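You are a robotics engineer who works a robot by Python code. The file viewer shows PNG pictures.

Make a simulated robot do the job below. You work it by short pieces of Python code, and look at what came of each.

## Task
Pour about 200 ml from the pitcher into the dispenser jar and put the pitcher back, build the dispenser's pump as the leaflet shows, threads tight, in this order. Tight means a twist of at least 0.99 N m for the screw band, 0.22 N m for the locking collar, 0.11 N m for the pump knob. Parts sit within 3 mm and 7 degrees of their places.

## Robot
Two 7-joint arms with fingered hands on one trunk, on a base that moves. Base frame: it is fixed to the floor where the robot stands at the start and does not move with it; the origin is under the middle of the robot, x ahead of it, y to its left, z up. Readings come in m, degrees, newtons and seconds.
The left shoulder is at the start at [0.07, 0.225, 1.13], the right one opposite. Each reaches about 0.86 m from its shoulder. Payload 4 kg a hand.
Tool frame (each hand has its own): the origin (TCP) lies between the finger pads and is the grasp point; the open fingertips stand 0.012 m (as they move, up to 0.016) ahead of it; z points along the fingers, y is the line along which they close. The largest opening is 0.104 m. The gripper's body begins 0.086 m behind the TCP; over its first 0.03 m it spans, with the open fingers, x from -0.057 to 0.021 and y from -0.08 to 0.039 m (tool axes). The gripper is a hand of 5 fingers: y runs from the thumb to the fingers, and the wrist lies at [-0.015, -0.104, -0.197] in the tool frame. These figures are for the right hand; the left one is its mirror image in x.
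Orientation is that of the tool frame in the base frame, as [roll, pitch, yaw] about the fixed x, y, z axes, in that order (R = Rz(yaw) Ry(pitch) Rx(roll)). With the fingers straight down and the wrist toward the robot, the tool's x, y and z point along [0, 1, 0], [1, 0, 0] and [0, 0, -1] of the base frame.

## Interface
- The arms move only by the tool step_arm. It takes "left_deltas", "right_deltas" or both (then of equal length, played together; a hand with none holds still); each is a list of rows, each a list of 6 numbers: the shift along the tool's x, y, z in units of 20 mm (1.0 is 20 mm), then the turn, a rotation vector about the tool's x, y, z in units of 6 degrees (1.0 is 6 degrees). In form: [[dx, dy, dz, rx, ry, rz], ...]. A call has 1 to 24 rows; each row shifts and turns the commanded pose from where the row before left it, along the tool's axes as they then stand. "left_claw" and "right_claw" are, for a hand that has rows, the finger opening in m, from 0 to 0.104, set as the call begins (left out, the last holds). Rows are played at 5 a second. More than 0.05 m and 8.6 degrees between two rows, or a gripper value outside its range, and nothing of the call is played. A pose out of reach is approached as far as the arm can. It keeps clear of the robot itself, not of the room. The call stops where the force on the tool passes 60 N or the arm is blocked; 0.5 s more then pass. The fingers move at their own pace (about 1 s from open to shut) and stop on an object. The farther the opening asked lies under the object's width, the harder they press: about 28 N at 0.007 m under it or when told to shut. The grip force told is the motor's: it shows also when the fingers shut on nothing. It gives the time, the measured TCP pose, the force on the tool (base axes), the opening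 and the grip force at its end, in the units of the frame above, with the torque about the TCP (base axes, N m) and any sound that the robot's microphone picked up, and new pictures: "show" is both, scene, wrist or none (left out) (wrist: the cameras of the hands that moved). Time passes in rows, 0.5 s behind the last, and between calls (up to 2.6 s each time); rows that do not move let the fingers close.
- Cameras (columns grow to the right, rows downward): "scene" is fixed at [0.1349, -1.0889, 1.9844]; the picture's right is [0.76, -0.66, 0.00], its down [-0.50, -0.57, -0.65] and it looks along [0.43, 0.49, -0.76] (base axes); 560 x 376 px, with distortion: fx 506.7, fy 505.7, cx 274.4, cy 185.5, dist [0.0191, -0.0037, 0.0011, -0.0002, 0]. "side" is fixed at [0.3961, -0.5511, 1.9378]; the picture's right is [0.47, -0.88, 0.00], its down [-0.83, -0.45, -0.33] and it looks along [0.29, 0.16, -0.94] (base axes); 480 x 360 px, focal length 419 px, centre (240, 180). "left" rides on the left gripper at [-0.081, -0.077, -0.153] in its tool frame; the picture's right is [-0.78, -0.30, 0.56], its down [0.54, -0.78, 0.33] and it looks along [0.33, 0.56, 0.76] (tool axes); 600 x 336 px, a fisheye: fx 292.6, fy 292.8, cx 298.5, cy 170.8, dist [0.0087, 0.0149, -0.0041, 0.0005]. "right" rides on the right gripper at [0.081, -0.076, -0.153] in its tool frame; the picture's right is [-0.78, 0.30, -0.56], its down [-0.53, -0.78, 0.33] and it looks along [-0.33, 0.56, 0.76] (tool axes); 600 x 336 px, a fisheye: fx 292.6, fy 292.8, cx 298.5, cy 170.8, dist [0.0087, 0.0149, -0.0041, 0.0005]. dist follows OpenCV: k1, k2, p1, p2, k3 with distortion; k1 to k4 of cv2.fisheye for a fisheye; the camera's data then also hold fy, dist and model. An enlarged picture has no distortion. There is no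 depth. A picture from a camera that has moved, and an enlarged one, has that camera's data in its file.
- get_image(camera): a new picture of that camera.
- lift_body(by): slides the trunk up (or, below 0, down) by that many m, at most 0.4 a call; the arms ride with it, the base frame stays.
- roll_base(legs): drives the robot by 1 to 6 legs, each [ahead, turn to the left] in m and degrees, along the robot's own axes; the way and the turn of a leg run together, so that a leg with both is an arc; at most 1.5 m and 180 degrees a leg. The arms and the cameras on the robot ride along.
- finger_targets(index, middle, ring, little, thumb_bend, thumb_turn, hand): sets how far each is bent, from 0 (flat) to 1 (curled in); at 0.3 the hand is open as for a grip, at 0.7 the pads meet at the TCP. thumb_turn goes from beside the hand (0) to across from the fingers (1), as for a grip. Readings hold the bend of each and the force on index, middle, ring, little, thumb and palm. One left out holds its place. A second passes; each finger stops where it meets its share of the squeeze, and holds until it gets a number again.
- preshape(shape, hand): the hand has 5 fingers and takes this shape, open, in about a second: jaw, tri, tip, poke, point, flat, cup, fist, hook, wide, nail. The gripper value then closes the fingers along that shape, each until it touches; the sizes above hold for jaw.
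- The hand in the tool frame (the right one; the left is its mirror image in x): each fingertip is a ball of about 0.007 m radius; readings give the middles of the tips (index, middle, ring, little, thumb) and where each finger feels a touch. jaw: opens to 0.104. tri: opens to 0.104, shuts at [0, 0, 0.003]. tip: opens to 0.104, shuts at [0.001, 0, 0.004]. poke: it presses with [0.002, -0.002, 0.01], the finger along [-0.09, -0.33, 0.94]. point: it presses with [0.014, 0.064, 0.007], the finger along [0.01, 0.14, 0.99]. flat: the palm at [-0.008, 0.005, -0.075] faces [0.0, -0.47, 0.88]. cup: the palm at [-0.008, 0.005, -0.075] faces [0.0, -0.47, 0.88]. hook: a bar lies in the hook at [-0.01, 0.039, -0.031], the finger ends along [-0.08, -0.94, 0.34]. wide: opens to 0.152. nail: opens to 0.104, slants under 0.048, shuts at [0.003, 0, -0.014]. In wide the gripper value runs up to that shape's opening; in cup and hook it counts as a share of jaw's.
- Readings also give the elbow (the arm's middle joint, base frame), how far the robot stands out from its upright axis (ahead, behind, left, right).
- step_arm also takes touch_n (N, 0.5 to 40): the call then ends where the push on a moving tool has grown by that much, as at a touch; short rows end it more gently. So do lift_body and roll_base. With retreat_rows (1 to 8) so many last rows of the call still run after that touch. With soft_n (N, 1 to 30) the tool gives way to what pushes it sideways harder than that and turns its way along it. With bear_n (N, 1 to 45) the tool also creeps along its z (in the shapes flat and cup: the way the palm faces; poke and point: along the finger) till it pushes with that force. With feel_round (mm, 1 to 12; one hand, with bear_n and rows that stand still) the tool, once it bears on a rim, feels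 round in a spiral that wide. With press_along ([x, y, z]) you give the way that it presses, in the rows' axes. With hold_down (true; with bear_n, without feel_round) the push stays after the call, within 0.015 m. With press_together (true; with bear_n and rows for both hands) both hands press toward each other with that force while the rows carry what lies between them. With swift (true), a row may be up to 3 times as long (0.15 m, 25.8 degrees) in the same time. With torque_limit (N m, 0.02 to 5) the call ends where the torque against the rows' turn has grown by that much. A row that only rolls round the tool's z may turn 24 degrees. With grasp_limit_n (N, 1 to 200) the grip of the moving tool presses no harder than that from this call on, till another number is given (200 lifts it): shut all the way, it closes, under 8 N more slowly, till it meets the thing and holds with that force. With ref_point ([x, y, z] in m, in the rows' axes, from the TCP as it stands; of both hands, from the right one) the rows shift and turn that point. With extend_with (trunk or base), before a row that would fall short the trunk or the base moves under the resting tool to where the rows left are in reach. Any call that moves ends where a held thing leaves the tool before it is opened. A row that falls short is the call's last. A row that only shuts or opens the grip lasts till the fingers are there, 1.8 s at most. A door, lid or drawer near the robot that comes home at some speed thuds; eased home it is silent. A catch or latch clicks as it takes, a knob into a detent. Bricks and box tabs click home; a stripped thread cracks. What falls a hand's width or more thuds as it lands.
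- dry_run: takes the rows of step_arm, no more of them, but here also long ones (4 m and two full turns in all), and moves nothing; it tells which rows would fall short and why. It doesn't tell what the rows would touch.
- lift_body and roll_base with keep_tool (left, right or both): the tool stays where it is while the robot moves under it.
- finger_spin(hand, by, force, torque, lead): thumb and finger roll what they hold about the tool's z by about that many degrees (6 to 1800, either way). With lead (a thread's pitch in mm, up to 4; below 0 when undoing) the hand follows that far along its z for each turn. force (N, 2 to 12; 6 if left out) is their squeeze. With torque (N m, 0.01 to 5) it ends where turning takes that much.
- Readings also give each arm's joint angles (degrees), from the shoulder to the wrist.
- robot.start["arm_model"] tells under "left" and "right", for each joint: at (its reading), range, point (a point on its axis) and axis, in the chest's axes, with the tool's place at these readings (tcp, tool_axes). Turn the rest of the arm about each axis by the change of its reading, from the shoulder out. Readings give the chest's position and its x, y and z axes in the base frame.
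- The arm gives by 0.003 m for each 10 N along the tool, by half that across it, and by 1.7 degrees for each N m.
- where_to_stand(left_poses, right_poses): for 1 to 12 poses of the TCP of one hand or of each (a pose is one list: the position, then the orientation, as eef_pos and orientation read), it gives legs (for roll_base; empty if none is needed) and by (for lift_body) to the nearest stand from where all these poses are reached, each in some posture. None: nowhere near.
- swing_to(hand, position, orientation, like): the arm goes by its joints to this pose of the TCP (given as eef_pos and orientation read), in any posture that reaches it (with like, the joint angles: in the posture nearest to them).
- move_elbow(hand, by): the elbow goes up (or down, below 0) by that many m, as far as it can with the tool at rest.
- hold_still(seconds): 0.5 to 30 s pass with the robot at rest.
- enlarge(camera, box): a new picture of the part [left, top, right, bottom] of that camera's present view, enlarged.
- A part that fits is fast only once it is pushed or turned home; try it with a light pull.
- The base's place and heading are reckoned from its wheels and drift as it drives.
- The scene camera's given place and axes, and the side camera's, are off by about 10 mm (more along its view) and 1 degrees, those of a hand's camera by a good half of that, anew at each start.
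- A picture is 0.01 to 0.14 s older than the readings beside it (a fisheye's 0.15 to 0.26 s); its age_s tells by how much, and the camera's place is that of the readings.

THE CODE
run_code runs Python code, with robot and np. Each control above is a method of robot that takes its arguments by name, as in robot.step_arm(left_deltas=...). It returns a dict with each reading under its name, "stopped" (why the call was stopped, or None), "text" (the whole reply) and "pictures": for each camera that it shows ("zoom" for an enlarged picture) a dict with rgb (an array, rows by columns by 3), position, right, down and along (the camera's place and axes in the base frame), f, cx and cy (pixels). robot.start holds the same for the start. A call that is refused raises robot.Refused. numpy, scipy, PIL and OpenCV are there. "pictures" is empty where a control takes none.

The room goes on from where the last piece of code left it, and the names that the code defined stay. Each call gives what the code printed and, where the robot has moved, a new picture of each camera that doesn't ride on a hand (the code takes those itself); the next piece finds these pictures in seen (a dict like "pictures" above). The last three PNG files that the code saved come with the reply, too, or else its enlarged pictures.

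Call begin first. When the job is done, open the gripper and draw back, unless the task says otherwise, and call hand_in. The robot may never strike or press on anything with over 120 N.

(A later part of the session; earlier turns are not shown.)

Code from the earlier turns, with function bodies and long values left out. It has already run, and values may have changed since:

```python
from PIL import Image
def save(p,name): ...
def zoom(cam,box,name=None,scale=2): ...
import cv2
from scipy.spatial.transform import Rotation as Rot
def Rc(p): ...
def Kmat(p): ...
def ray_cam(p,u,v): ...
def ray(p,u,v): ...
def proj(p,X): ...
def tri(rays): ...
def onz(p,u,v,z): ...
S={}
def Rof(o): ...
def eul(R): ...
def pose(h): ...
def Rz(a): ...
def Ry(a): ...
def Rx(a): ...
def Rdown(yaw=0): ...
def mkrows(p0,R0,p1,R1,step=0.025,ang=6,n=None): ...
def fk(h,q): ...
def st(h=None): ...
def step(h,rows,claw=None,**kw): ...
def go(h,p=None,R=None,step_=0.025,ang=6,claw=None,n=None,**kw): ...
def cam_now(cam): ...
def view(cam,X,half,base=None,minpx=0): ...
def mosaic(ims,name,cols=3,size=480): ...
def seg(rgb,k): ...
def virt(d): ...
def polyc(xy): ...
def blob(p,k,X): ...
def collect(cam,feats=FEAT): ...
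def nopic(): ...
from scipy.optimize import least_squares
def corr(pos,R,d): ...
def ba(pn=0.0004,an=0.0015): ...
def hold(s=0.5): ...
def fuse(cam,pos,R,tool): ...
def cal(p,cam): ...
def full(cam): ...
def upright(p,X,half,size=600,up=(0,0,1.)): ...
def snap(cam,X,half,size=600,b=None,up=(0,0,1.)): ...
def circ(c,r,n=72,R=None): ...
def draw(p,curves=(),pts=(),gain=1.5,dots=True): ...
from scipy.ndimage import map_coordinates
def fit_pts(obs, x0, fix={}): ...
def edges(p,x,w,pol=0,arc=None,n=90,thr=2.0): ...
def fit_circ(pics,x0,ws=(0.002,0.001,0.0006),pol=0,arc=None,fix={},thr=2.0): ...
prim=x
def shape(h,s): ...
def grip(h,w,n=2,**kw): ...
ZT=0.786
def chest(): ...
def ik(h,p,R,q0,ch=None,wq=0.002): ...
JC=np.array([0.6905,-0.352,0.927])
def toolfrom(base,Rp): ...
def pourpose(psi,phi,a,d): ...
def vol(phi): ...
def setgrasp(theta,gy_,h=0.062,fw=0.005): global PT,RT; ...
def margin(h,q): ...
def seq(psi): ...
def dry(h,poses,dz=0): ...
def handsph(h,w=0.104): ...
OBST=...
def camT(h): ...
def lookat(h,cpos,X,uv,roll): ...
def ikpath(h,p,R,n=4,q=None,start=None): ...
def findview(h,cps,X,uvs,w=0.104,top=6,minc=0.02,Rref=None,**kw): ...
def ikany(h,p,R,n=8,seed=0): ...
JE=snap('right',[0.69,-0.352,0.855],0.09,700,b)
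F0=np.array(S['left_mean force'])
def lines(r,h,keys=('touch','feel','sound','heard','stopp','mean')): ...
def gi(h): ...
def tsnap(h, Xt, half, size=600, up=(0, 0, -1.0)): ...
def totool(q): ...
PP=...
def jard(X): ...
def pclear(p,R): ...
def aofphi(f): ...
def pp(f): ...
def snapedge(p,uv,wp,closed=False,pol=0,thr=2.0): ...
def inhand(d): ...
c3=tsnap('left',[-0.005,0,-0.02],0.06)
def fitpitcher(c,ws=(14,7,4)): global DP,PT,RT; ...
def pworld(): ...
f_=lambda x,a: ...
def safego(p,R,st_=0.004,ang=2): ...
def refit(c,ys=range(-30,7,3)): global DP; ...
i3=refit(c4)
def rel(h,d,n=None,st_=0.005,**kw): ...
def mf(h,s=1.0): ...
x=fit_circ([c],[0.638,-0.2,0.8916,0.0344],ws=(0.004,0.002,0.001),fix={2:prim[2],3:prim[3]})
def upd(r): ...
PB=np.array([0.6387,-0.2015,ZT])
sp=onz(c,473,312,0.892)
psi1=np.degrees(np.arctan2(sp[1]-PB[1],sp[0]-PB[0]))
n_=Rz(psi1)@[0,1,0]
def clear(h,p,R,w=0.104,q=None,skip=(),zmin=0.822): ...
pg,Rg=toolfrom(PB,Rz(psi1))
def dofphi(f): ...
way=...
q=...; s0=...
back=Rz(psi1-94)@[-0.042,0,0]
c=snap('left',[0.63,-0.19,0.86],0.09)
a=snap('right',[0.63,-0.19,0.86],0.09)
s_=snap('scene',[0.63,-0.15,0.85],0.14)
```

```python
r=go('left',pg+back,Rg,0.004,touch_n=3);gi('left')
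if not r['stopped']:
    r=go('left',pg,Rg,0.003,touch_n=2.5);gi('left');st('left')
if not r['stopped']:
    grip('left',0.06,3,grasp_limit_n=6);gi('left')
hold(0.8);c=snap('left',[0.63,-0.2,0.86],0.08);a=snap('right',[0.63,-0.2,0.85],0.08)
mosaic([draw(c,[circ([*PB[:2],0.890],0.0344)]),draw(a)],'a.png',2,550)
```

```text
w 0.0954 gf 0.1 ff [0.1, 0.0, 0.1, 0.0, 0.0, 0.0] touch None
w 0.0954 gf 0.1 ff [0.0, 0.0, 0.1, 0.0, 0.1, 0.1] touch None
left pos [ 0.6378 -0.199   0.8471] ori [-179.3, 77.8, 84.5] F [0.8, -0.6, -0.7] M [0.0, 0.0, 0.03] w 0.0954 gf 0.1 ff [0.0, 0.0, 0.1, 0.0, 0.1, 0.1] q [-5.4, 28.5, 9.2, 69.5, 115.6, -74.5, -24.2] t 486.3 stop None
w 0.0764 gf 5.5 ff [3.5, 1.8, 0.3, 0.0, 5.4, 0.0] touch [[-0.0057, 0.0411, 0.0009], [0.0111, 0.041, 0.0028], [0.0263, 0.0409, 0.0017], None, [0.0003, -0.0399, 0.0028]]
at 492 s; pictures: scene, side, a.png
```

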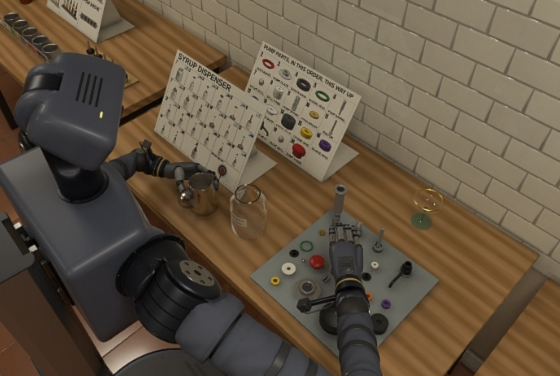

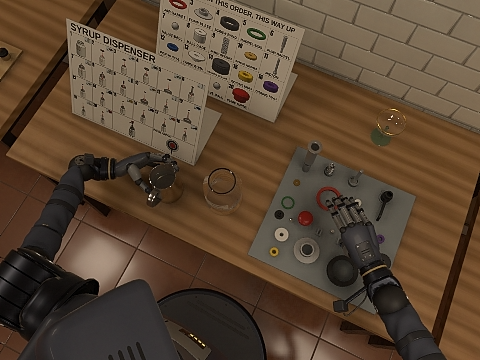

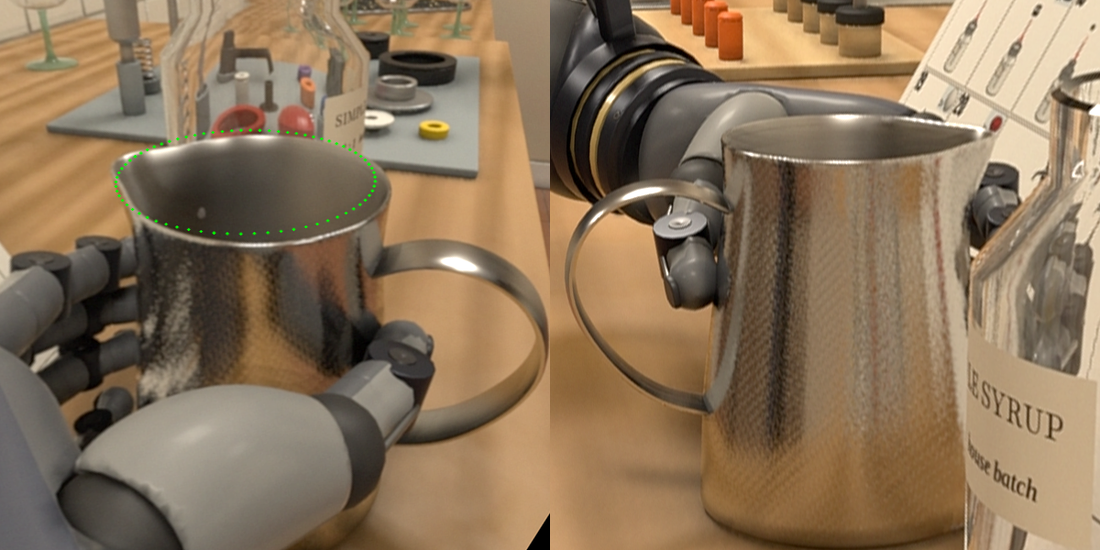

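```python
grip('left',0.06,4,grasp_limit_n=200);gi('left');hold(0.8)
def psnap(): return tsnap('left',[-0.035,0,-0.005],0.06,up=(-1,0,0))
c0=psnap();a=snap('right',[0.635,-0.2,0.88],0.06)
x=fit_circ([c0,a],[0.636,-0.2,0.890,0.0346],ws=(0.003,0.0015,0.001),fix={3:0.0346});print(x)
PG=c0['tool'];PB=np.array([x[0][0],x[0][1],ZT]);HR=x[0][2]-ZT
mosaic([draw(c0,[circ(x[0][:3],x[0][3])],gain=1.8),draw(a,[circ(x[0][:3],x[0][3])])],'a.png',2,600)
rel('left',[0,0,0.012],st_=0.003);rel('left',[0,0,0.04],st_=0.006);hold(1);gi('left')
F1=mf('left',30);print('weight',F1,F0);c1=psnap();Image.fromarray(draw(c1,gain=1.8)).save('b.png')
```

```text
w 0.0756 gf 28.1 ff [15.3, 7.3, 3.9, 0.0, 27.1, 0.1] touch [[-0.0065, 0.042, 0.0017], [0.0112, 0.0415, 0.0031], [0.0264, 0.0414, 0.0004], None, [-0.0008, -0.0386, 0.0036]]
(array([ 0.6349, -0.1989,  0.89  ,  0.0346]), np.float64(0.243), [66, 79])
w 0.0743 gf 28.4 ff [14.9, 7.5, 3.9, 0.0, 26.5, 0.0] touch [[-0.0061, 0.0421, 0.0011], [0.0126, 0.0409, 0.0032], [0.0278, 0.0403, 0.0021], None, [-0.0003, -0.0394, 0.0043]]
weight [ 0.05  0.01 -5.29] [ 0.06 -0.04  0.07]
at 537 s; pictures: scene, side, a.png, b.png
```

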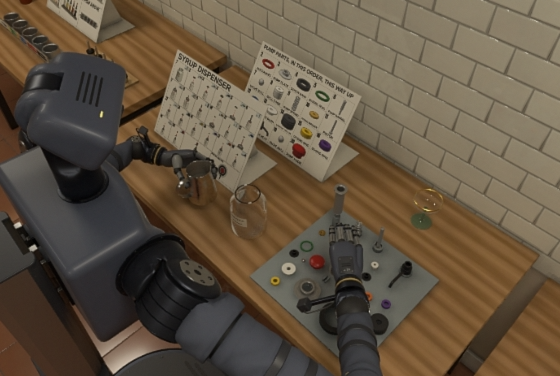

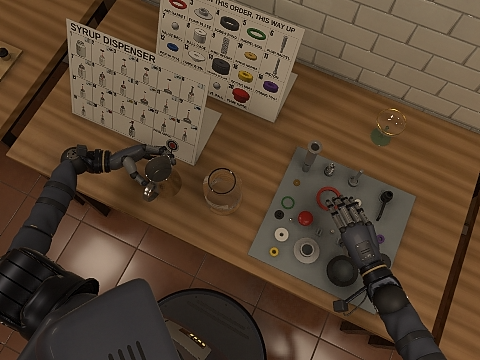

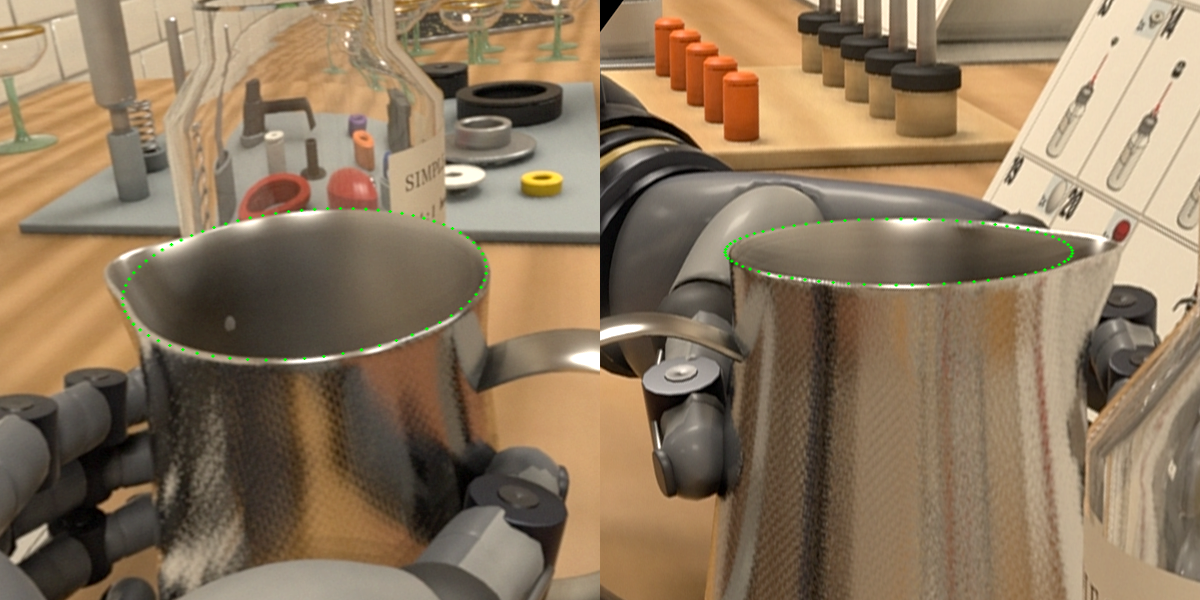

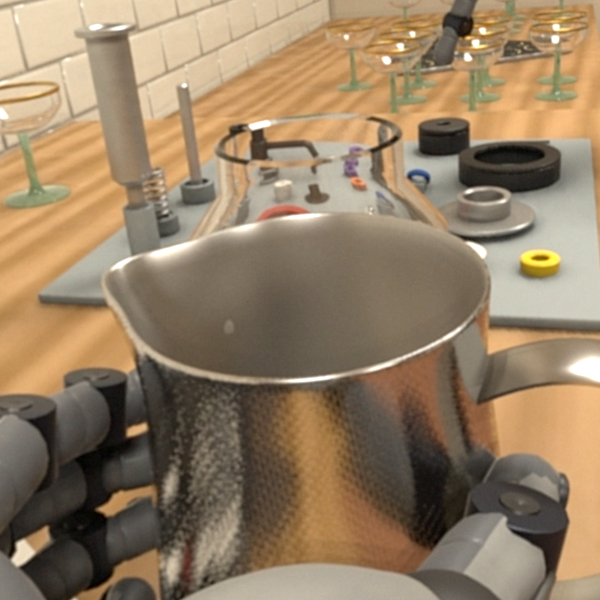

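```python
sp=tri([ray(c0,105,270),ray(a,521,243)]);print(sp);psi1=np.degrees(np.arctan2(sp[0][1]-PB[1],sp[0][0]-PB[0]));print(psi1)
RT0=Rz(psi1).T@PG[1];PT0=Rz(psi1).T@(PG[0]-PB);RT,PT=RT0.copy(),PT0.copy();LIP=np.array([0.0437,0,HR]);DP=np.zeros(6)
aa=np.radians(np.linspace(-178,178,140));rr=0.0343+0.0092*np.exp(-(aa/0.34)**2);RIM=np.c_[rr*np.cos(aa),rr*np.sin(aa),0*aa+HR]
def gedge(p,uv,wp):
    tg=np.gradient(uv,axis=0);N=np.c_[tg[:,1],-tg[:,0]];N/=np.linalg.norm(N,axis=1)[:,None];s=np.arange(-wp-1,wp+1.01,0.5)
    im=cv2.GaussianBlur(p['rgb'].astype(np.float32),(0,0),1.5);U=uv[:,None,:]+N[:,None,:]*s[None,:,None]
    V=np.stack([map_coordinates(im[...,c],[U[...,1],U[...,0]],order=1,mode='nearest') for c in range(3)],-1);m=np.linalg.norm(np.gradient(V,0.5,axis=1),axis=-1)
    j=np.argmax(m,1);H,W=im.shape[:2];ok=(uv>3).all(1)&(uv[:,0]<W-3)&(uv[:,1]<H-3)
    return uv+N*s[j][:,None],N,m.max(1)*ok
def fit2(cs,ws=(20,12,6,4)):
    global DP,RT,PT
    p,R=cs[0]['tool'];d=DP.copy()
    def pts(d): b_,Rp=inhand(d);return (RIM@Rp.T+b_)@R.T+p
    for wp in ws:
        E=[gedge(c,proj(c,pts(d)),wp) for c in cs]
        def res(d):
            X=pts(d);r=np.concatenate([((proj(c,X)-e)*N).sum(1)[q>3]/2 for c,(e,N,q) in zip(cs,E)]);k=wp/4
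            return np.r_[np.sign(r)*k*np.sqrt(np.log1p((r/k)**2)),d[3:]/0.0004]
        s=least_squares(res,d,x_scale=[.02]*3+[.001]*3);d=s.x
    DP=d;b_,Rp=inhand(d);RT=Rp.T;PT=-Rp.T@b_;Rw=R@Rp;L=p+R@(b_+Rp@LIP);ax=Rw[:,2]
    print('pivot',np.degrees(d[:3]).round(1),'shift',(d[3:]*1e3).round(1),'res',np.median(np.abs(s.fun)).round(2),'tilt',np.degrees(np.arccos(ax[2])).round(1),'dir',np.degrees(np.arctan2(ax[1],ax[0])).round(1),'lip-jar',L-JC)
    return [draw(c,[pts(d)],gain=1.7) for c in cs]
def rsnap(half=0.06):
    b_,Rp=pworld();return snap('right',b_+Rp@[0,0,0.1],half)
c1=psnap();a1=rsnap();i1=fit2([c1,a1]);hold(8);c2=psnap();a2=rsnap();i2=fit2([c2,a2],(6,4))
mosaic(i2,'a.png',2,500)
```

```text
(array([ 0.6801, -0.1979,  0.8887]), array([0.0013, 0.0013]))
1.2008329956920716
pivot [ 0.4 -1.9  0.8] shift [ 1.5 -0.9  1. ] res 0.67 tilt 2.0 dir 98.3 lip-jar [-0.0108  0.1558  0.0132]
pivot [ 1.8 -2.5  1.3] shift [ 1.5 -1.5  0.5] res 0.6 tilt 2.7 dir 98.6 lip-jar [-0.0113  0.1559  0.0134]
at 552 s; pictures: scene, side, a.png
```

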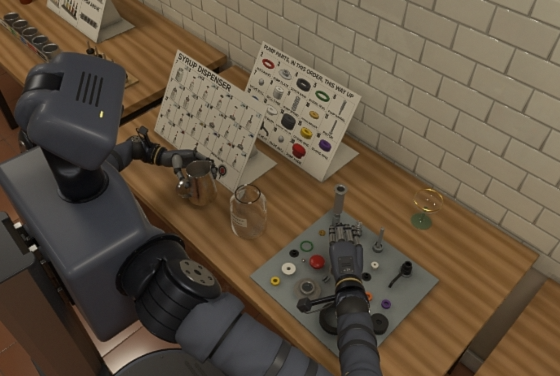

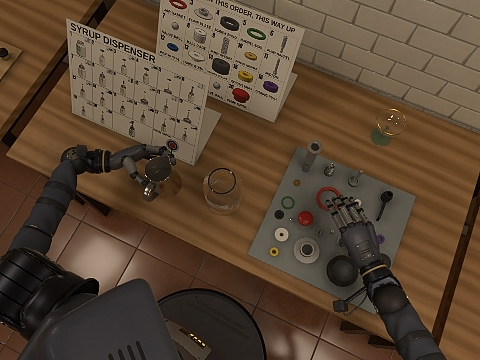

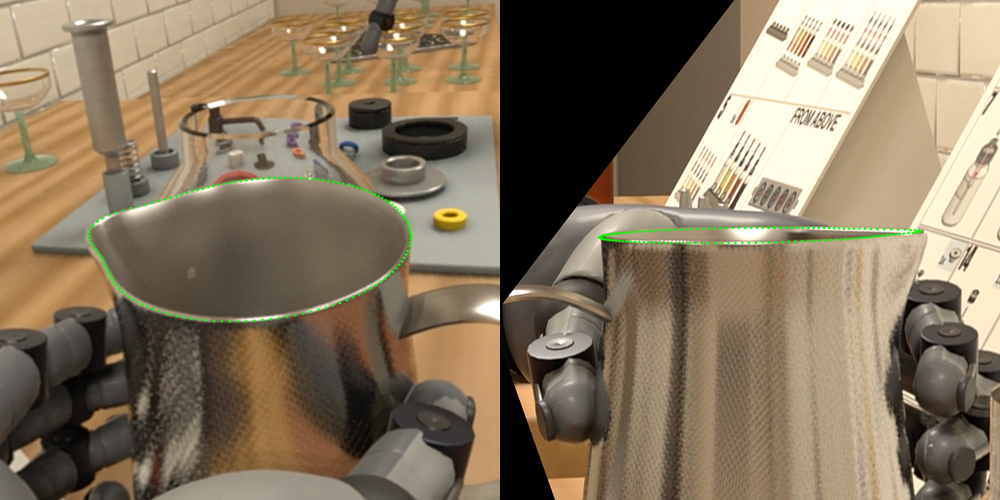

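```python
def dofphi(f): return np.interp(f,[0,20,42,50,60,70,80],[0.03,0.055,0.056,0.05,0.044,0.040,0.036])
def aofphi(f): return np.interp(f,[0,20,30,42,80],[0.085,0.075,0.05,0.014,0.013])
def pclear(p,R):
    Rp=R@RT.T;base=p-Rp@PT;s=handsph('left',0.078)
    return round(jard(PP@Rp.T+base).min(),4),round((jard(s[:,:3]@R.T+p)-s[:,3]).min(),4),clear('left',p,R,0.078,skip=('pitcher','handle','jar','neck'))
way=[toolfrom(np.array([0.59,-0.22,ZT+0.07]),Rz(-5)),pp(5),pp(20),pp(30),pp(36),pp(43)]
for p,R in way: print(p,pclear(p,R))
for p,R in way: safego(p,R,0.007,2.5)
hold(1);st('left');gi('left')
c3=psnap();a3=rsnap(0.075);i3=fit2([c3,a3],(12,6,4));mosaic(i3+[draw(snap('left',JC+[0,0,0.03],0.08),[circ(JC,0.0345)])],'a.png',3,520)
```

```text
[ 0.5937 -0.2201  0.9189] (np.float64(0.072), np.float64(0.0768), (0.083, 'table'))
[ 0.5665 -0.3299  0.9258] (np.float64(0.0411), np.float64(0.0189), (0.085, 'table'))
[ 0.5658 -0.3297  0.957 ] (np.float64(0.057), np.float64(0.0345), (0.105, 'table'))
[ 0.5869 -0.3335  0.9668] (np.float64(0.0456), np.float64(0.02), (0.11, 'table'))
[ 0.6033 -0.3364  0.973 ] (np.float64(0.0348), np.float64(0.0093), (0.114, 'table'))
[ 0.6203 -0.3394  0.9795] (np.float64(0.0262), np.float64(0.0027), (0.118, 'table'))
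Traceback (most recent call last):
  File "code49", line 9, in <module>
    for p,R in way: safego(p,R,0.007,2.5)
                    ~~~~~~^^^^^^^^^^^^^^^
  File "code39", line 9, in safego
    assert c[0]>0.005 and c[1]>0.005 and c[2][0]>0.005,c
           ^^^^^^^^^^^^^^^^^^^^^^^^^^^^^^^^^^^^^^^^^^^
AssertionError: (np.float64(0.0262), np.float64(0.0027), (0.118, 'table'))
at 567 s; pictures: scene, side
```

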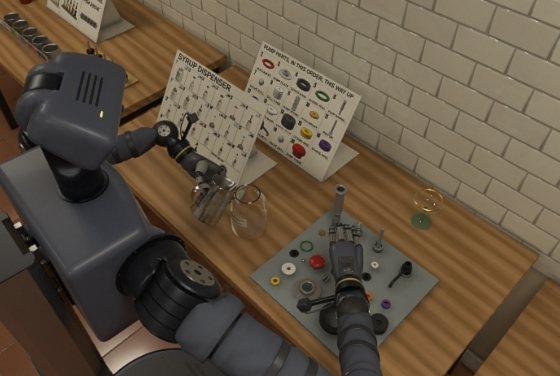

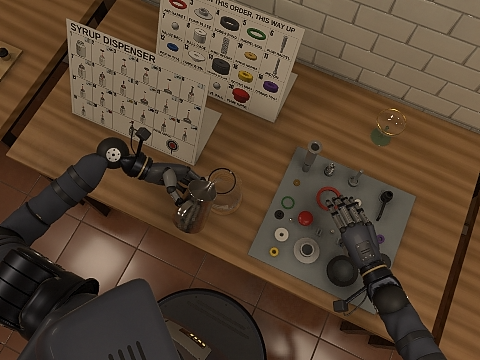

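```python
hold(0.8);gi('left')
c3=psnap();a3=rsnap(0.075);i3=fit2([c3,a3],(12,6,4));mosaic(i3+[draw(snap('left',JC+[-0.02,0,0.02],0.08),[circ(JC,0.0345)])],'a.png',3,520)
p,R=pp(43);s=handsph('left',0.078);d=jard(s[:,:3]@R.T+p)-s[:,3];print(s[np.argsort(d)[:4]],np.sort(d)[:4])
```

```text
w 0.0725 gf 27.6 ff [15.4, 8.1, 3.9, 0.1, 24.3, 0.1] touch [[-0.0051, 0.0406, 0.0013], [0.0116, 0.0405, 0.0032], [0.0266, 0.0411, 0.002], None, [0.0003, -0.0399, 0.0044]]
pivot [ 0.9 -2.3  0.3] shift [ 1.3 -0.8 -0.6] res 0.76 tilt 36.7 dir -10.3 lip-jar [-0.0303  0.0082  0.0534]
[[ 0.011  0.05  -0.02   0.011]
 [ 0.028  0.05  -0.02   0.011]
 [ 0.011  0.046  0.003  0.008]
 [ 0.011  0.046 -0.045  0.012]] [0.0028 0.0057 0.0091 0.013 ]
at 574 s; pictures: scene, side, a.png
```

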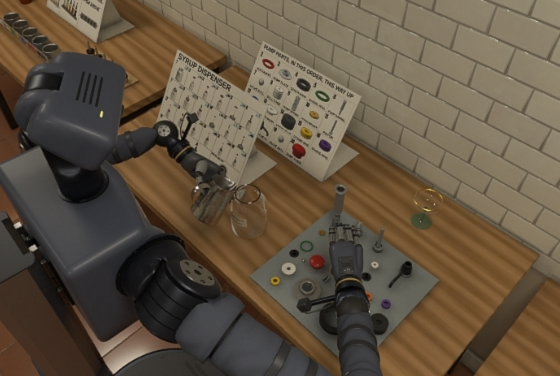

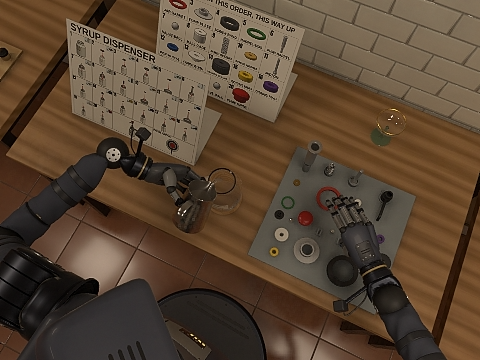

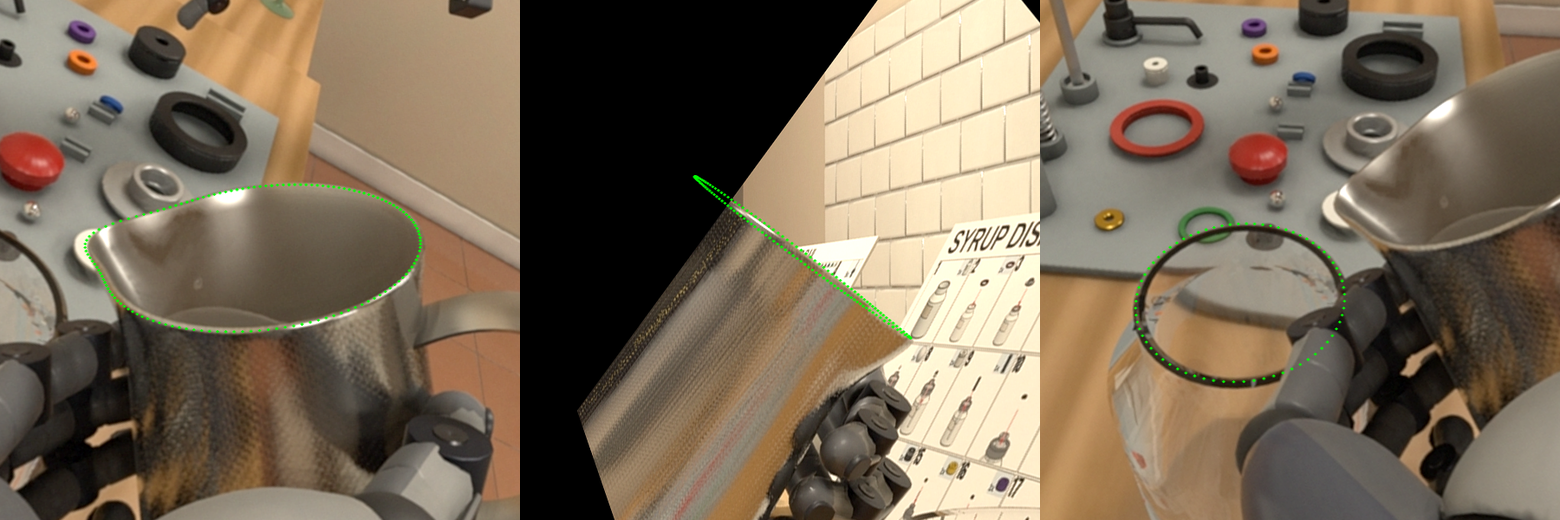

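```python
def dofphi(f): return np.interp(f,[0,20,36,43,50,60,70,80],[0.03,0.055,0.058,0.060,0.054,0.047,0.042,0.038])
for f in(40,44,50,55,60,70,78): print(f,pclear(*pp(f)))
for f in(40,44): safego(*pp(f),0.004,1.5)
F44=mf('left',8);print('w44',F44)
def tilt(f0,f1,n):
    p0,R0=pose('left');rows=[]
    for f in np.linspace(f0,f1,n+1)[1:]:
        p,R=pp(f);rows+=mkrows(p0,R0,p,R,n=1);p0,R0=p,R
    return step('left',rows)
br=full('right');tilt(44,54,12)
a=snap('right',JC+[0,0,0.0],0.085,600,br);c=snap('left',JC+[-0.01,0,0.025],0.06)
mosaic([draw(a),draw(c)],'a.png',2,600);st('left')
```

```text
40 (np.float64(0.0303), np.float64(0.0067), (0.12, 'table'))
44 (np.float64(0.0296), np.float64(0.0071), (0.123, 'table'))
50 (np.float64(0.0321), np.float64(0.0066), (0.123, 'table'))
55 (np.float64(0.0338), np.float64(0.0078), (0.124, 'table'))
60 (np.float64(0.0351), np.float64(0.0094), (0.126, 'table'))
70 (np.float64(0.0379), np.float64(0.0106), (0.133, 'table'))
78 (np.float64(0.0399), np.float64(0.0117), (0.114, 'leaf1'))
w44 [ 0.02 -0.04 -5.21]
left pos [ 0.621  -0.3412  0.988 ] ori [-94.1, 36.5, 152.3] F [-0.2, -0.4, -5.0] M [0.0, -0.1, -0.01] w 0.0712 gf 28.0 ff [16.1, 8.1, 3.4, 0.1, 23.7, 0.0] q [7.9, 43.4, -15.5, 106.0, 98.3, -76.2, 65.2] t 591.5 stop None
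at 594 s; pictures: scene, side, a.png
```

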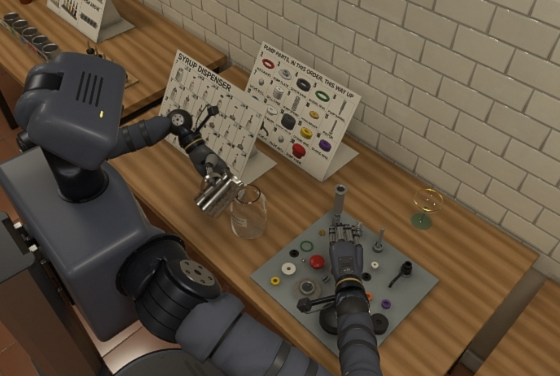

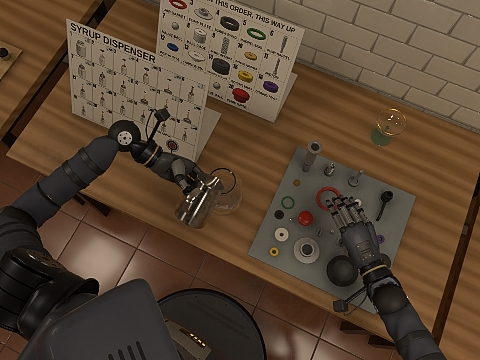

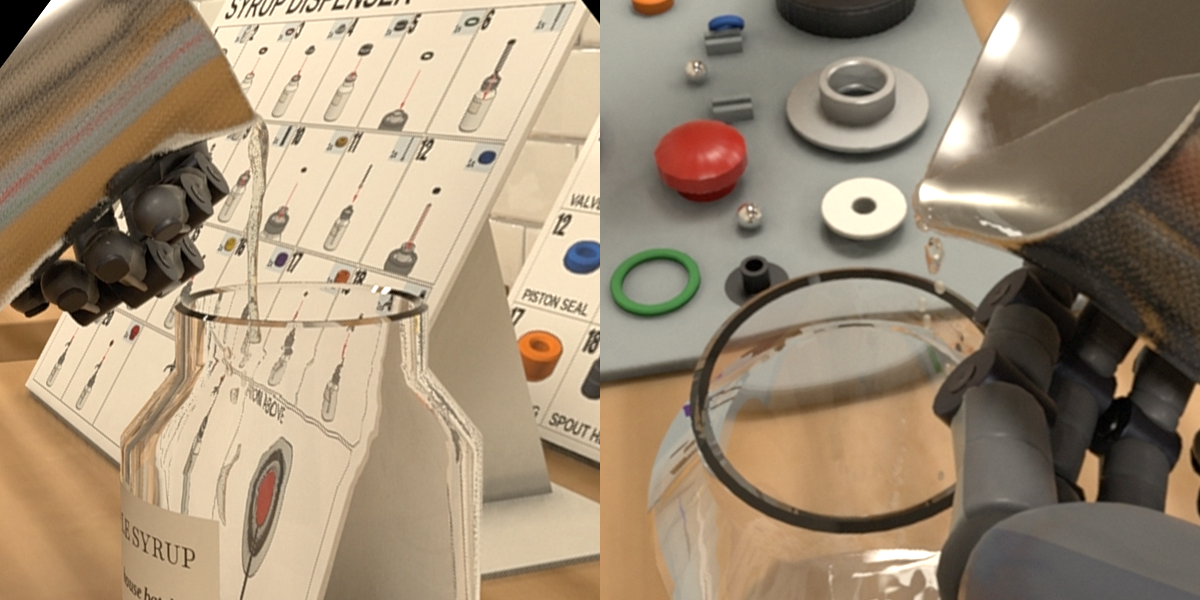

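```python
def aofphi(f): return np.interp(f,[0,20,30,42,54,60,80],[0.085,0.075,0.05,0.014,0.0135,0.010,0.009])
print([pclear(*pp(f))[1] for f in(57,60,64,67)])
tilt(54,67,24);a0=snap('right',JC,0.085,600,br);hold(4);F67=mf('left',10);print(F67,F67-F44)
c3=psnap();a3=rsnap(0.075);i3=fit2([c3,a3],(8,5,4))
b=full('right');a=snap('right',[0.69,-0.352,0.82],0.065,700,b)
mosaic([draw(a0),i3[0],draw(a,[circ([*JC[:2],ZT+h],0.0505) for h in(0,0.02,0.03)])],'a.png',3,600);gi('left')
```

```text
[np.float64(0.0072), np.float64(0.007), np.float64(0.0087), np.float64(0.01)]
[ 0.03 -0.02 -3.59] [0.01 0.02 1.62]
pivot [ 0.7 -4.3  1.1] shift [ 0.5 -0.  -0.9] res 0.7 tilt 66.2 dir -7.7 lip-jar [-0.0092  0.0027  0.0426]
w 0.0705 gf 28.3 ff [15.5, 8.5, 4.1, 0.0, 25.1, 0.0] touch [[-0.006, 0.043, 0.0003], [0.0108, 0.0419, 0.003], [0.0269, 0.0414, 0.0012], None, [0.0012, -0.0393, 0.0027]]
at 622 s; pictures: scene, side, a.png
```

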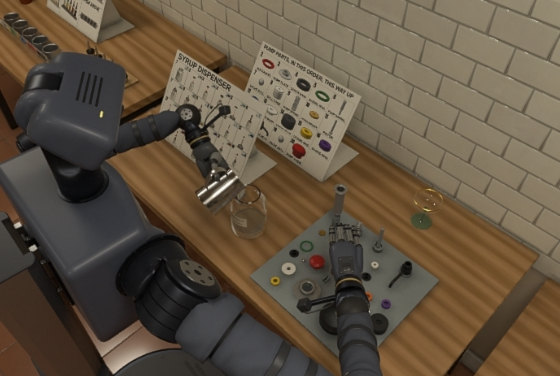

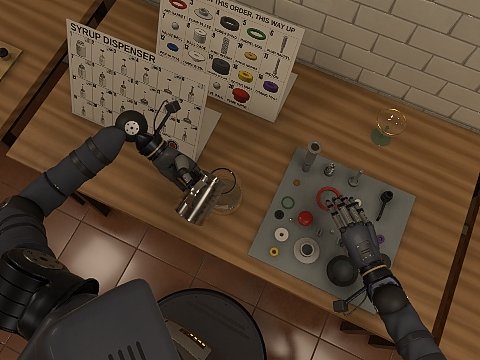

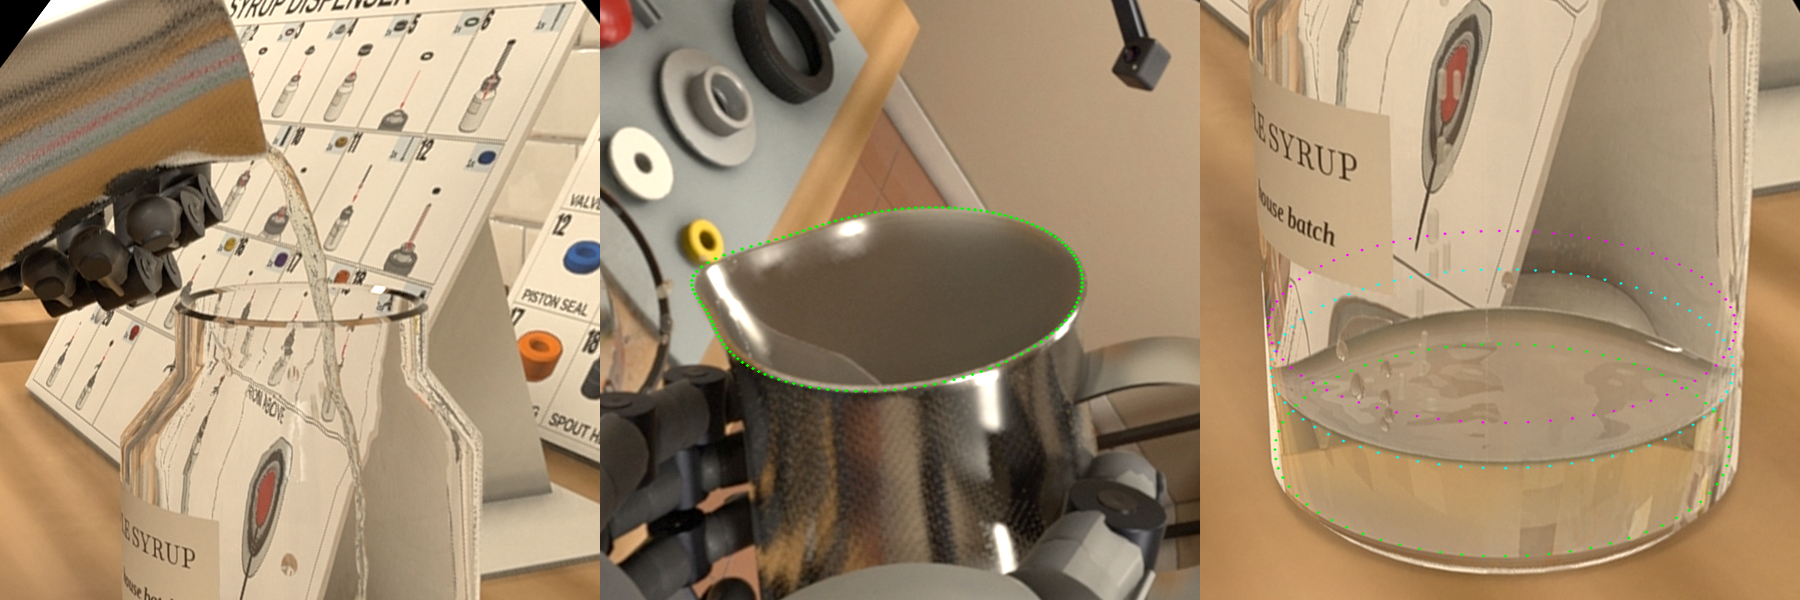

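```python
a=snap('right',[0.675,-0.40,0.797],0.022,600,b);a2=snap('right',[0.735,-0.372,0.80],0.022,600,b)
def ruler(p,X0,hs,gain=1.5):
    im=draw(p,gain=gain)
    for h in hs:
        u,v=proj(p,[X0[0],X0[1],h])[0];cv2.line(im,(int(u)-8,int(round(v))),(int(u)+8,int(round(v))),(0,0,255),1);cv2.putText(im,'%.3f'%h,(int(u)+10,int(v)+4),0,0.4,(0,0,255),1)
    return im
u=b['position']-JC;u[2]=0;u/=np.linalg.norm(u);X0=JC+u*0.049
e=upright(JE,[0.675,-0.40,0.797],0.022,600)
mosaic([ruler(a,X0,np.arange(0.778,0.812,0.002)),ruler(e,X0,np.arange(0.778,0.812,0.002)),draw(a2,[circ([*JC[:2],0.80],r,360) for r in(0.049,0.052)])],'a.png',3,600)
for p,nm in((JE,'JE'),):
    print([np.linalg.norm(np.cross(np.r_[JC[:2]-ray(p,u_,v_)[0][:2],0],np.r_[ray(p,u_,v_)[1][:2]/np.linalg.norm(ray(p,u_,v_)[1][:2]),0])) for u_,v_ in((128*7/6,210*7/6),(483*7/6,215*7/6),(140*7/6,520*7/6),(470*7/6,520*7/6),(181*7/6,100*7/6),(430*7/6,100*7/6))])
```

```text
[np.float64(0.0504250749420537), np.float64(0.052953216061436464), np.float64(0.050734975611734304), np.float64(0.05316667218100604), np.float64(0.03423836609321751), np.float64(0.03665523606385193)]
at 625 s; pictures: a.png
```

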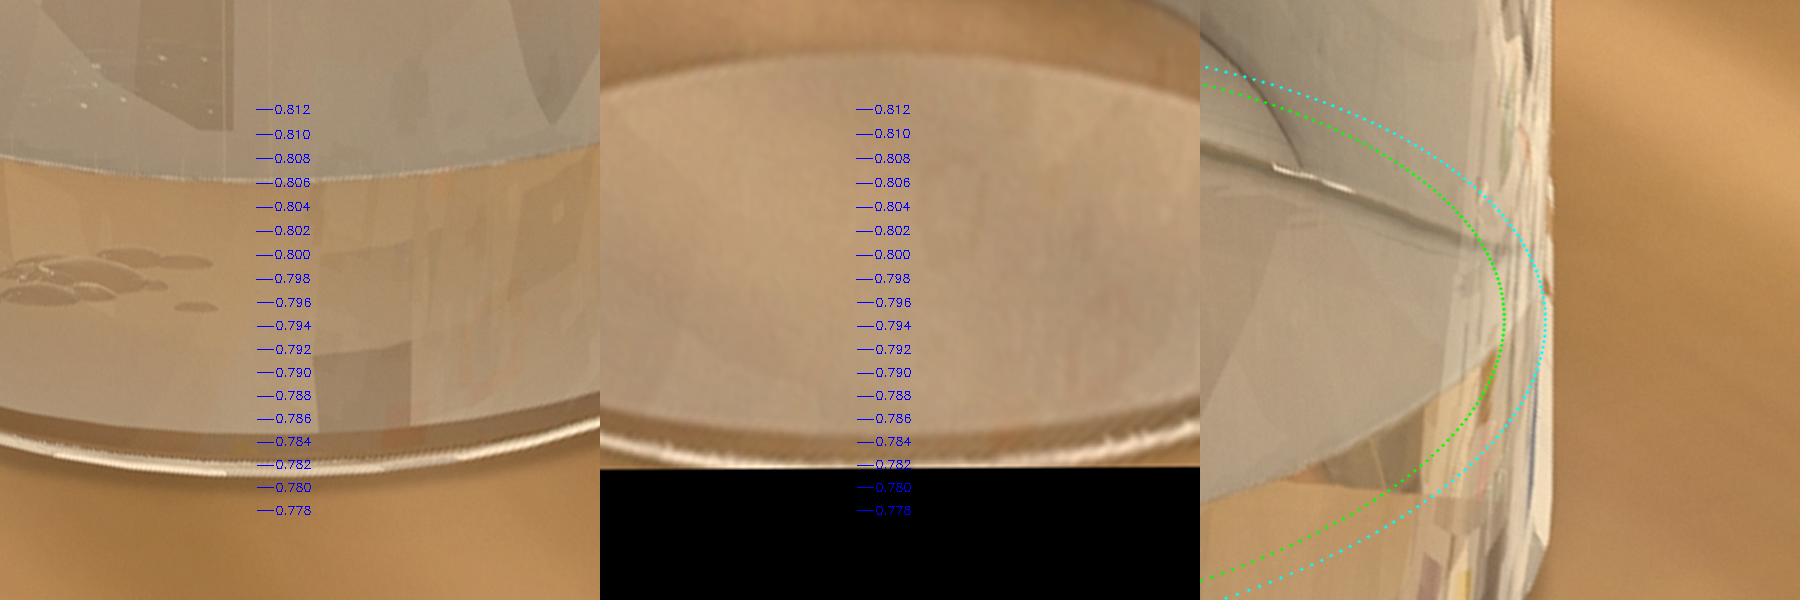

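```python
print(pclear(*pp(67)),pclear(*pp(71)))
tilt(66.2,70.9,14);hold(4);F71=mf('left',8);print(F71,F71-F44)
a=snap('right',[0.675,-0.40,0.80],0.022,500,b);Image.fromarray(ruler(a,X0,np.arange(0.782,0.818,0.002))).save('a.png')
```

```text
(np.float64(0.0355), np.float64(0.0106), (0.132, 'table')) (np.float64(0.0367), np.float64(0.0106), (0.127, 'leaf1'))
[-0.21 -0.06 -3.1 ] [-0.23 -0.02  2.11]
at 643 s; pictures: scene, side, a.png
```

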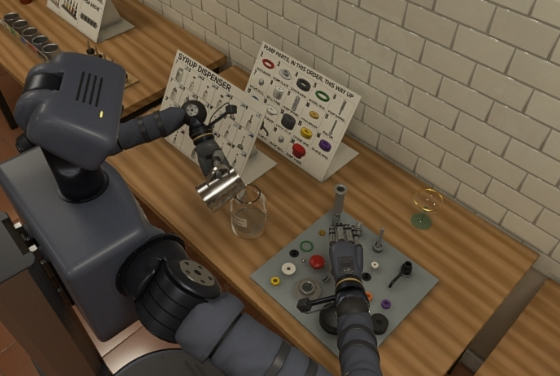

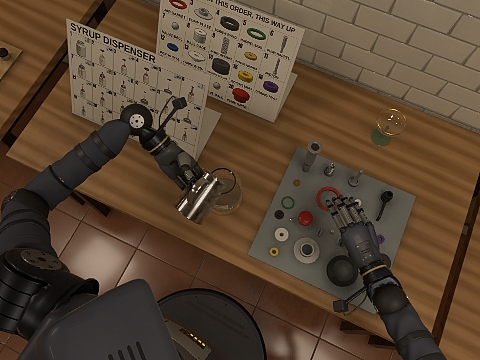

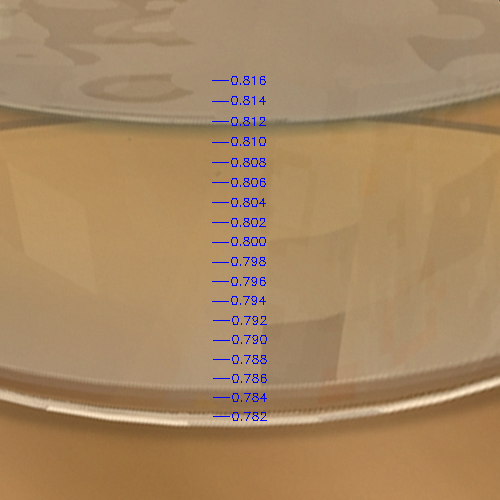

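```python
def dofphi(f): return np.interp(f,[0,20,36,43,50,60,70,80],[0.035,0.057,0.060,0.062,0.056,0.048,0.042,0.038])
print([pclear(*pp(f))[1] for f in(65,60,55,50,44,40,36,30,20,5)])
tilt(70.9,44,18);hold(2);Fb=mf('left',20);print(Fb,Fb-F44)
for f in(36,30,20,5): safego(*pp(f),0.007,2.5)
B2=np.array([0.647,-0.194,ZT])
for p,R in[toolfrom(np.array([0.59,-0.22,ZT+0.07]),Rz(-5)),toolfrom(B2+[0,0,0.03],Rz(-3.5))]: safego(p,R,0.007,2.5)
hold(1);c3=psnap();a3=rsnap();i3=fit2([c3,a3],(12,6,4));mosaic(i3,'a.png',2,450);print(mf('left',10),F1)
```

```text
[np.float64(0.0105), np.float64(0.0087), np.float64(0.0094), np.float64(0.009), np.float64(0.0092), np.float64(0.009), np.float64(0.0124), np.float64(0.022), np.float64(0.0362), np.float64(0.0205)]
[ 0.02  0.01 -3.1 ] [0.   0.05 2.11]
pivot [-0.6 -5.1  0.8] shift [ 1.5 -0.4  0.8] res 0.54 tilt 0.6 dir 102.1 lip-jar [-0.0011  0.1563 -0.0086]
[-0.13 -0.08 -3.18] [ 0.05  0.01 -5.29]
at 701 s; pictures: scene, side, a.png
```

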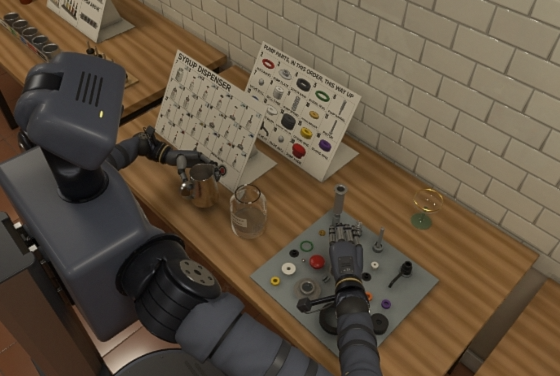

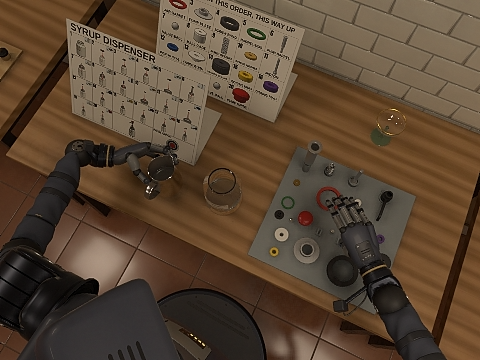

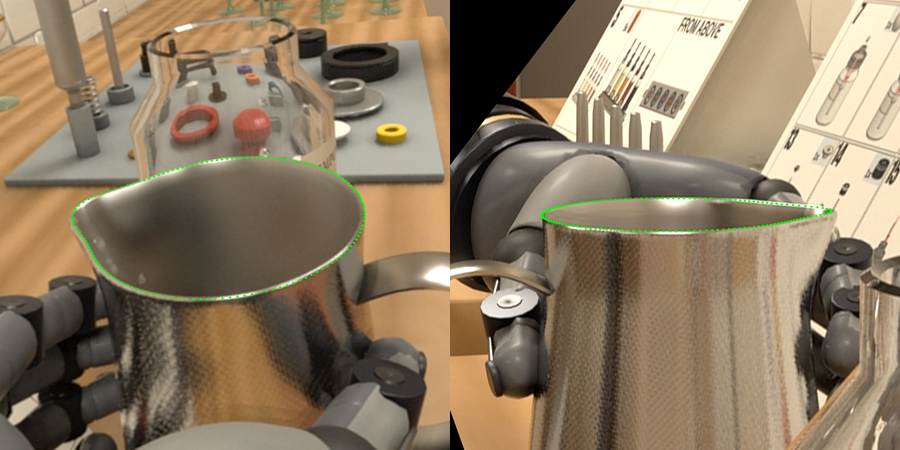

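```python
p,R=toolfrom(B2+[0,0,0.01],Rz(-3.5));print(clear('left',p-[0,0,0.013],R,0.098,skip=('pitcher','handle')));go('left',p,R,0.004)
r=rel('left',[0,0,-0.018],st_=0.001,touch_n=3);print(S['left_eef_pos'],mf('left'),pworld()[0])
rel('left',[0,0,-0.0012],2);print(mf('left',1.5))
assert S['left_mean force'][2]>-1.5
grip('left',0.082,3);grip('left',0.099,3);gi('left')
r=rel('left',Rz(-97.5)@[-0.042,0,0],st_=0.004,touch_n=2.5);gi('left')
if not r['stopped']: rel('left',[-0.01,0,0.13],st_=0.01)
hold(1);a=snap('right',[0.66,-0.24,0.85],0.13);s_=snap('side',[0.66,-0.27,0.83],0.17)
mosaic([draw(a),draw(s_,[circ(prim[:3],prim[3]),circ(JC,0.036)])],'a.png',2,600)
```

```text
(0.009, 'leaf1')
STOPPED: stopped in row 14 (left hand): the force on the tool changed by as much as was asked; the commanded pose now lies on the row's line, as far along as the tool got
[0.6492, -0.1936, 0.8483] [-0.15  0.15 -2.68] [ 0.6465 -0.1938  0.7853]
[-0.37 -0.29  2.02]
w 0.0973 gf 0.0 ff [0.0, 0.1, 0.0, 0.1, 0.0, 0.0] touch None
w 0.0973 gf 0.1 ff [0.0, 0.1, 0.1, 0.0, 0.0, 0.0] touch None
at 727 s; pictures: scene, side, a.png
```

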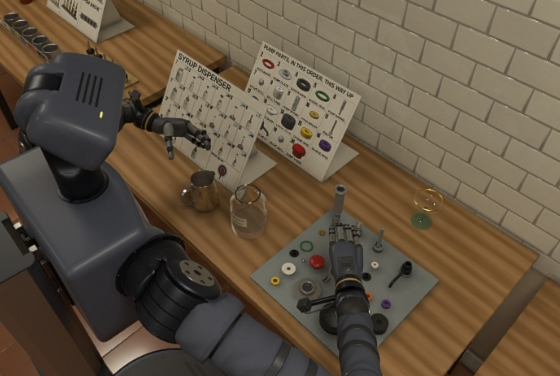

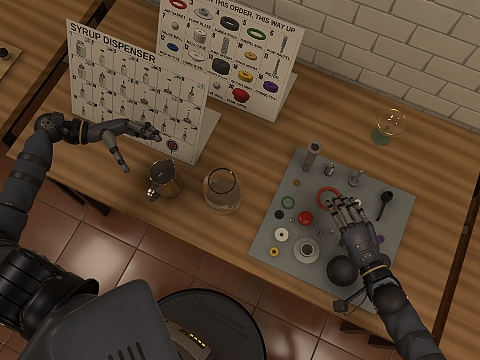

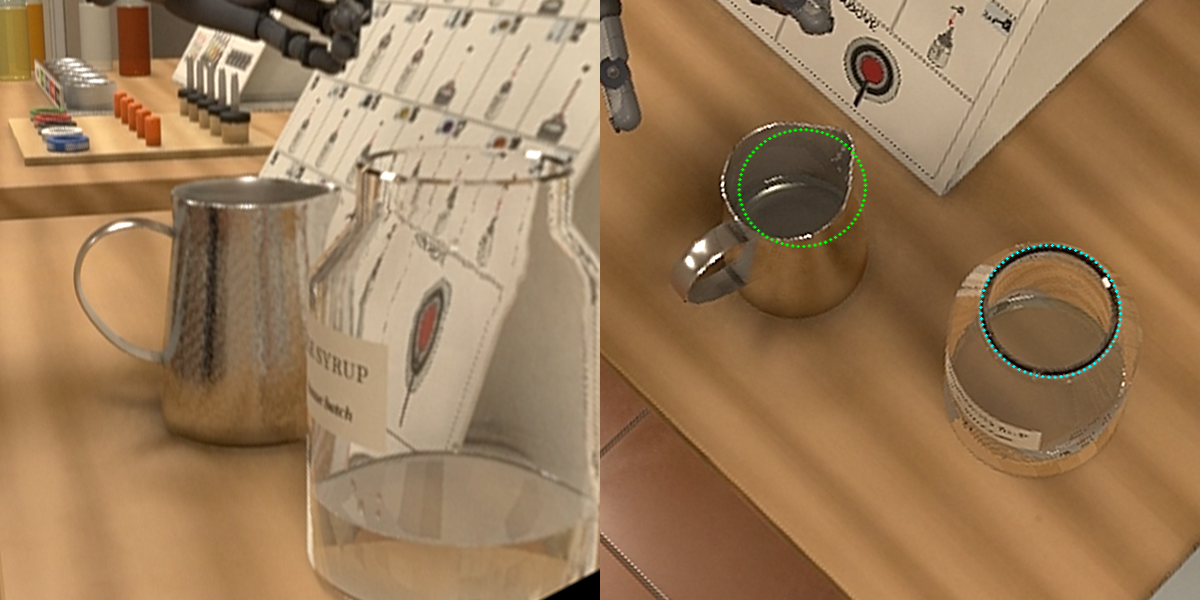

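```python
OBST['pitcher']=(0.647,-0.194,0.044,0.892);OBST['handle']=(0.587,-0.19,0.024,0.88);ZT=0.7835
L0=np.array([0.733,-0.2289,0.786]);ly=np.array([-0.1016,0.9948,0]);lu=np.array([0.18*0.9948,0.18*0.1016,0.242]);lu/=np.linalg.norm(lu)
def LP(a,b): return L0+a*ly+b*lu
def chk(h,p,R,w=0.104,minc=0.01,n=8,**kw):
    p0,R0=pose(h);rv=Rot.from_matrix(R0.T@R).as_rotvec();c=min(clear(h,p0+(np.array(p)-p0)*t,R0@Rot.from_rotvec(rv*t).as_matrix(),w,**kw) for t in np.linspace(0,1,n+1)[1:])
    assert c[0]>minc,c
    return c
def mv(h,p,R,w=0.104,minc=0.01,skip=(),zmin=0.822,**kw):
    chk(h,p,R,w,minc,skip=skip,zmin=zmin);return go(h,p,R,**kw)
mv('left',[0.66,-0.09,1.02],Rdown(0)@Rx(-10));hold(1);st('left');b=full('left')
ims=[draw(snap('left',LP(a_,b_),hf,650,b,up=lu),gain=1.3) for a_,b_,hf in((0.21,0.04,0.04),(0.075,0.035,0.045),(0.045,0.095,0.04))]
mosaic(ims,'a.png',3,620)
```

```text
left pos [ 0.6595 -0.0901  1.0207] ori [170.0, 0.2, 90.2] F [-0.9, 0.7, -0.3] M [0.03, 0.01, 0.01] w 0.0973 gf 0.1 ff [0.1, 0.0, 0.0, 0.0, 0.0, 0.0] q [-25.4, 59.1, 24.5, 130.9, 45.7, -61.8, 27.6] t 733.7 stop None
at 736 s; pictures: scene, side, a.png
```

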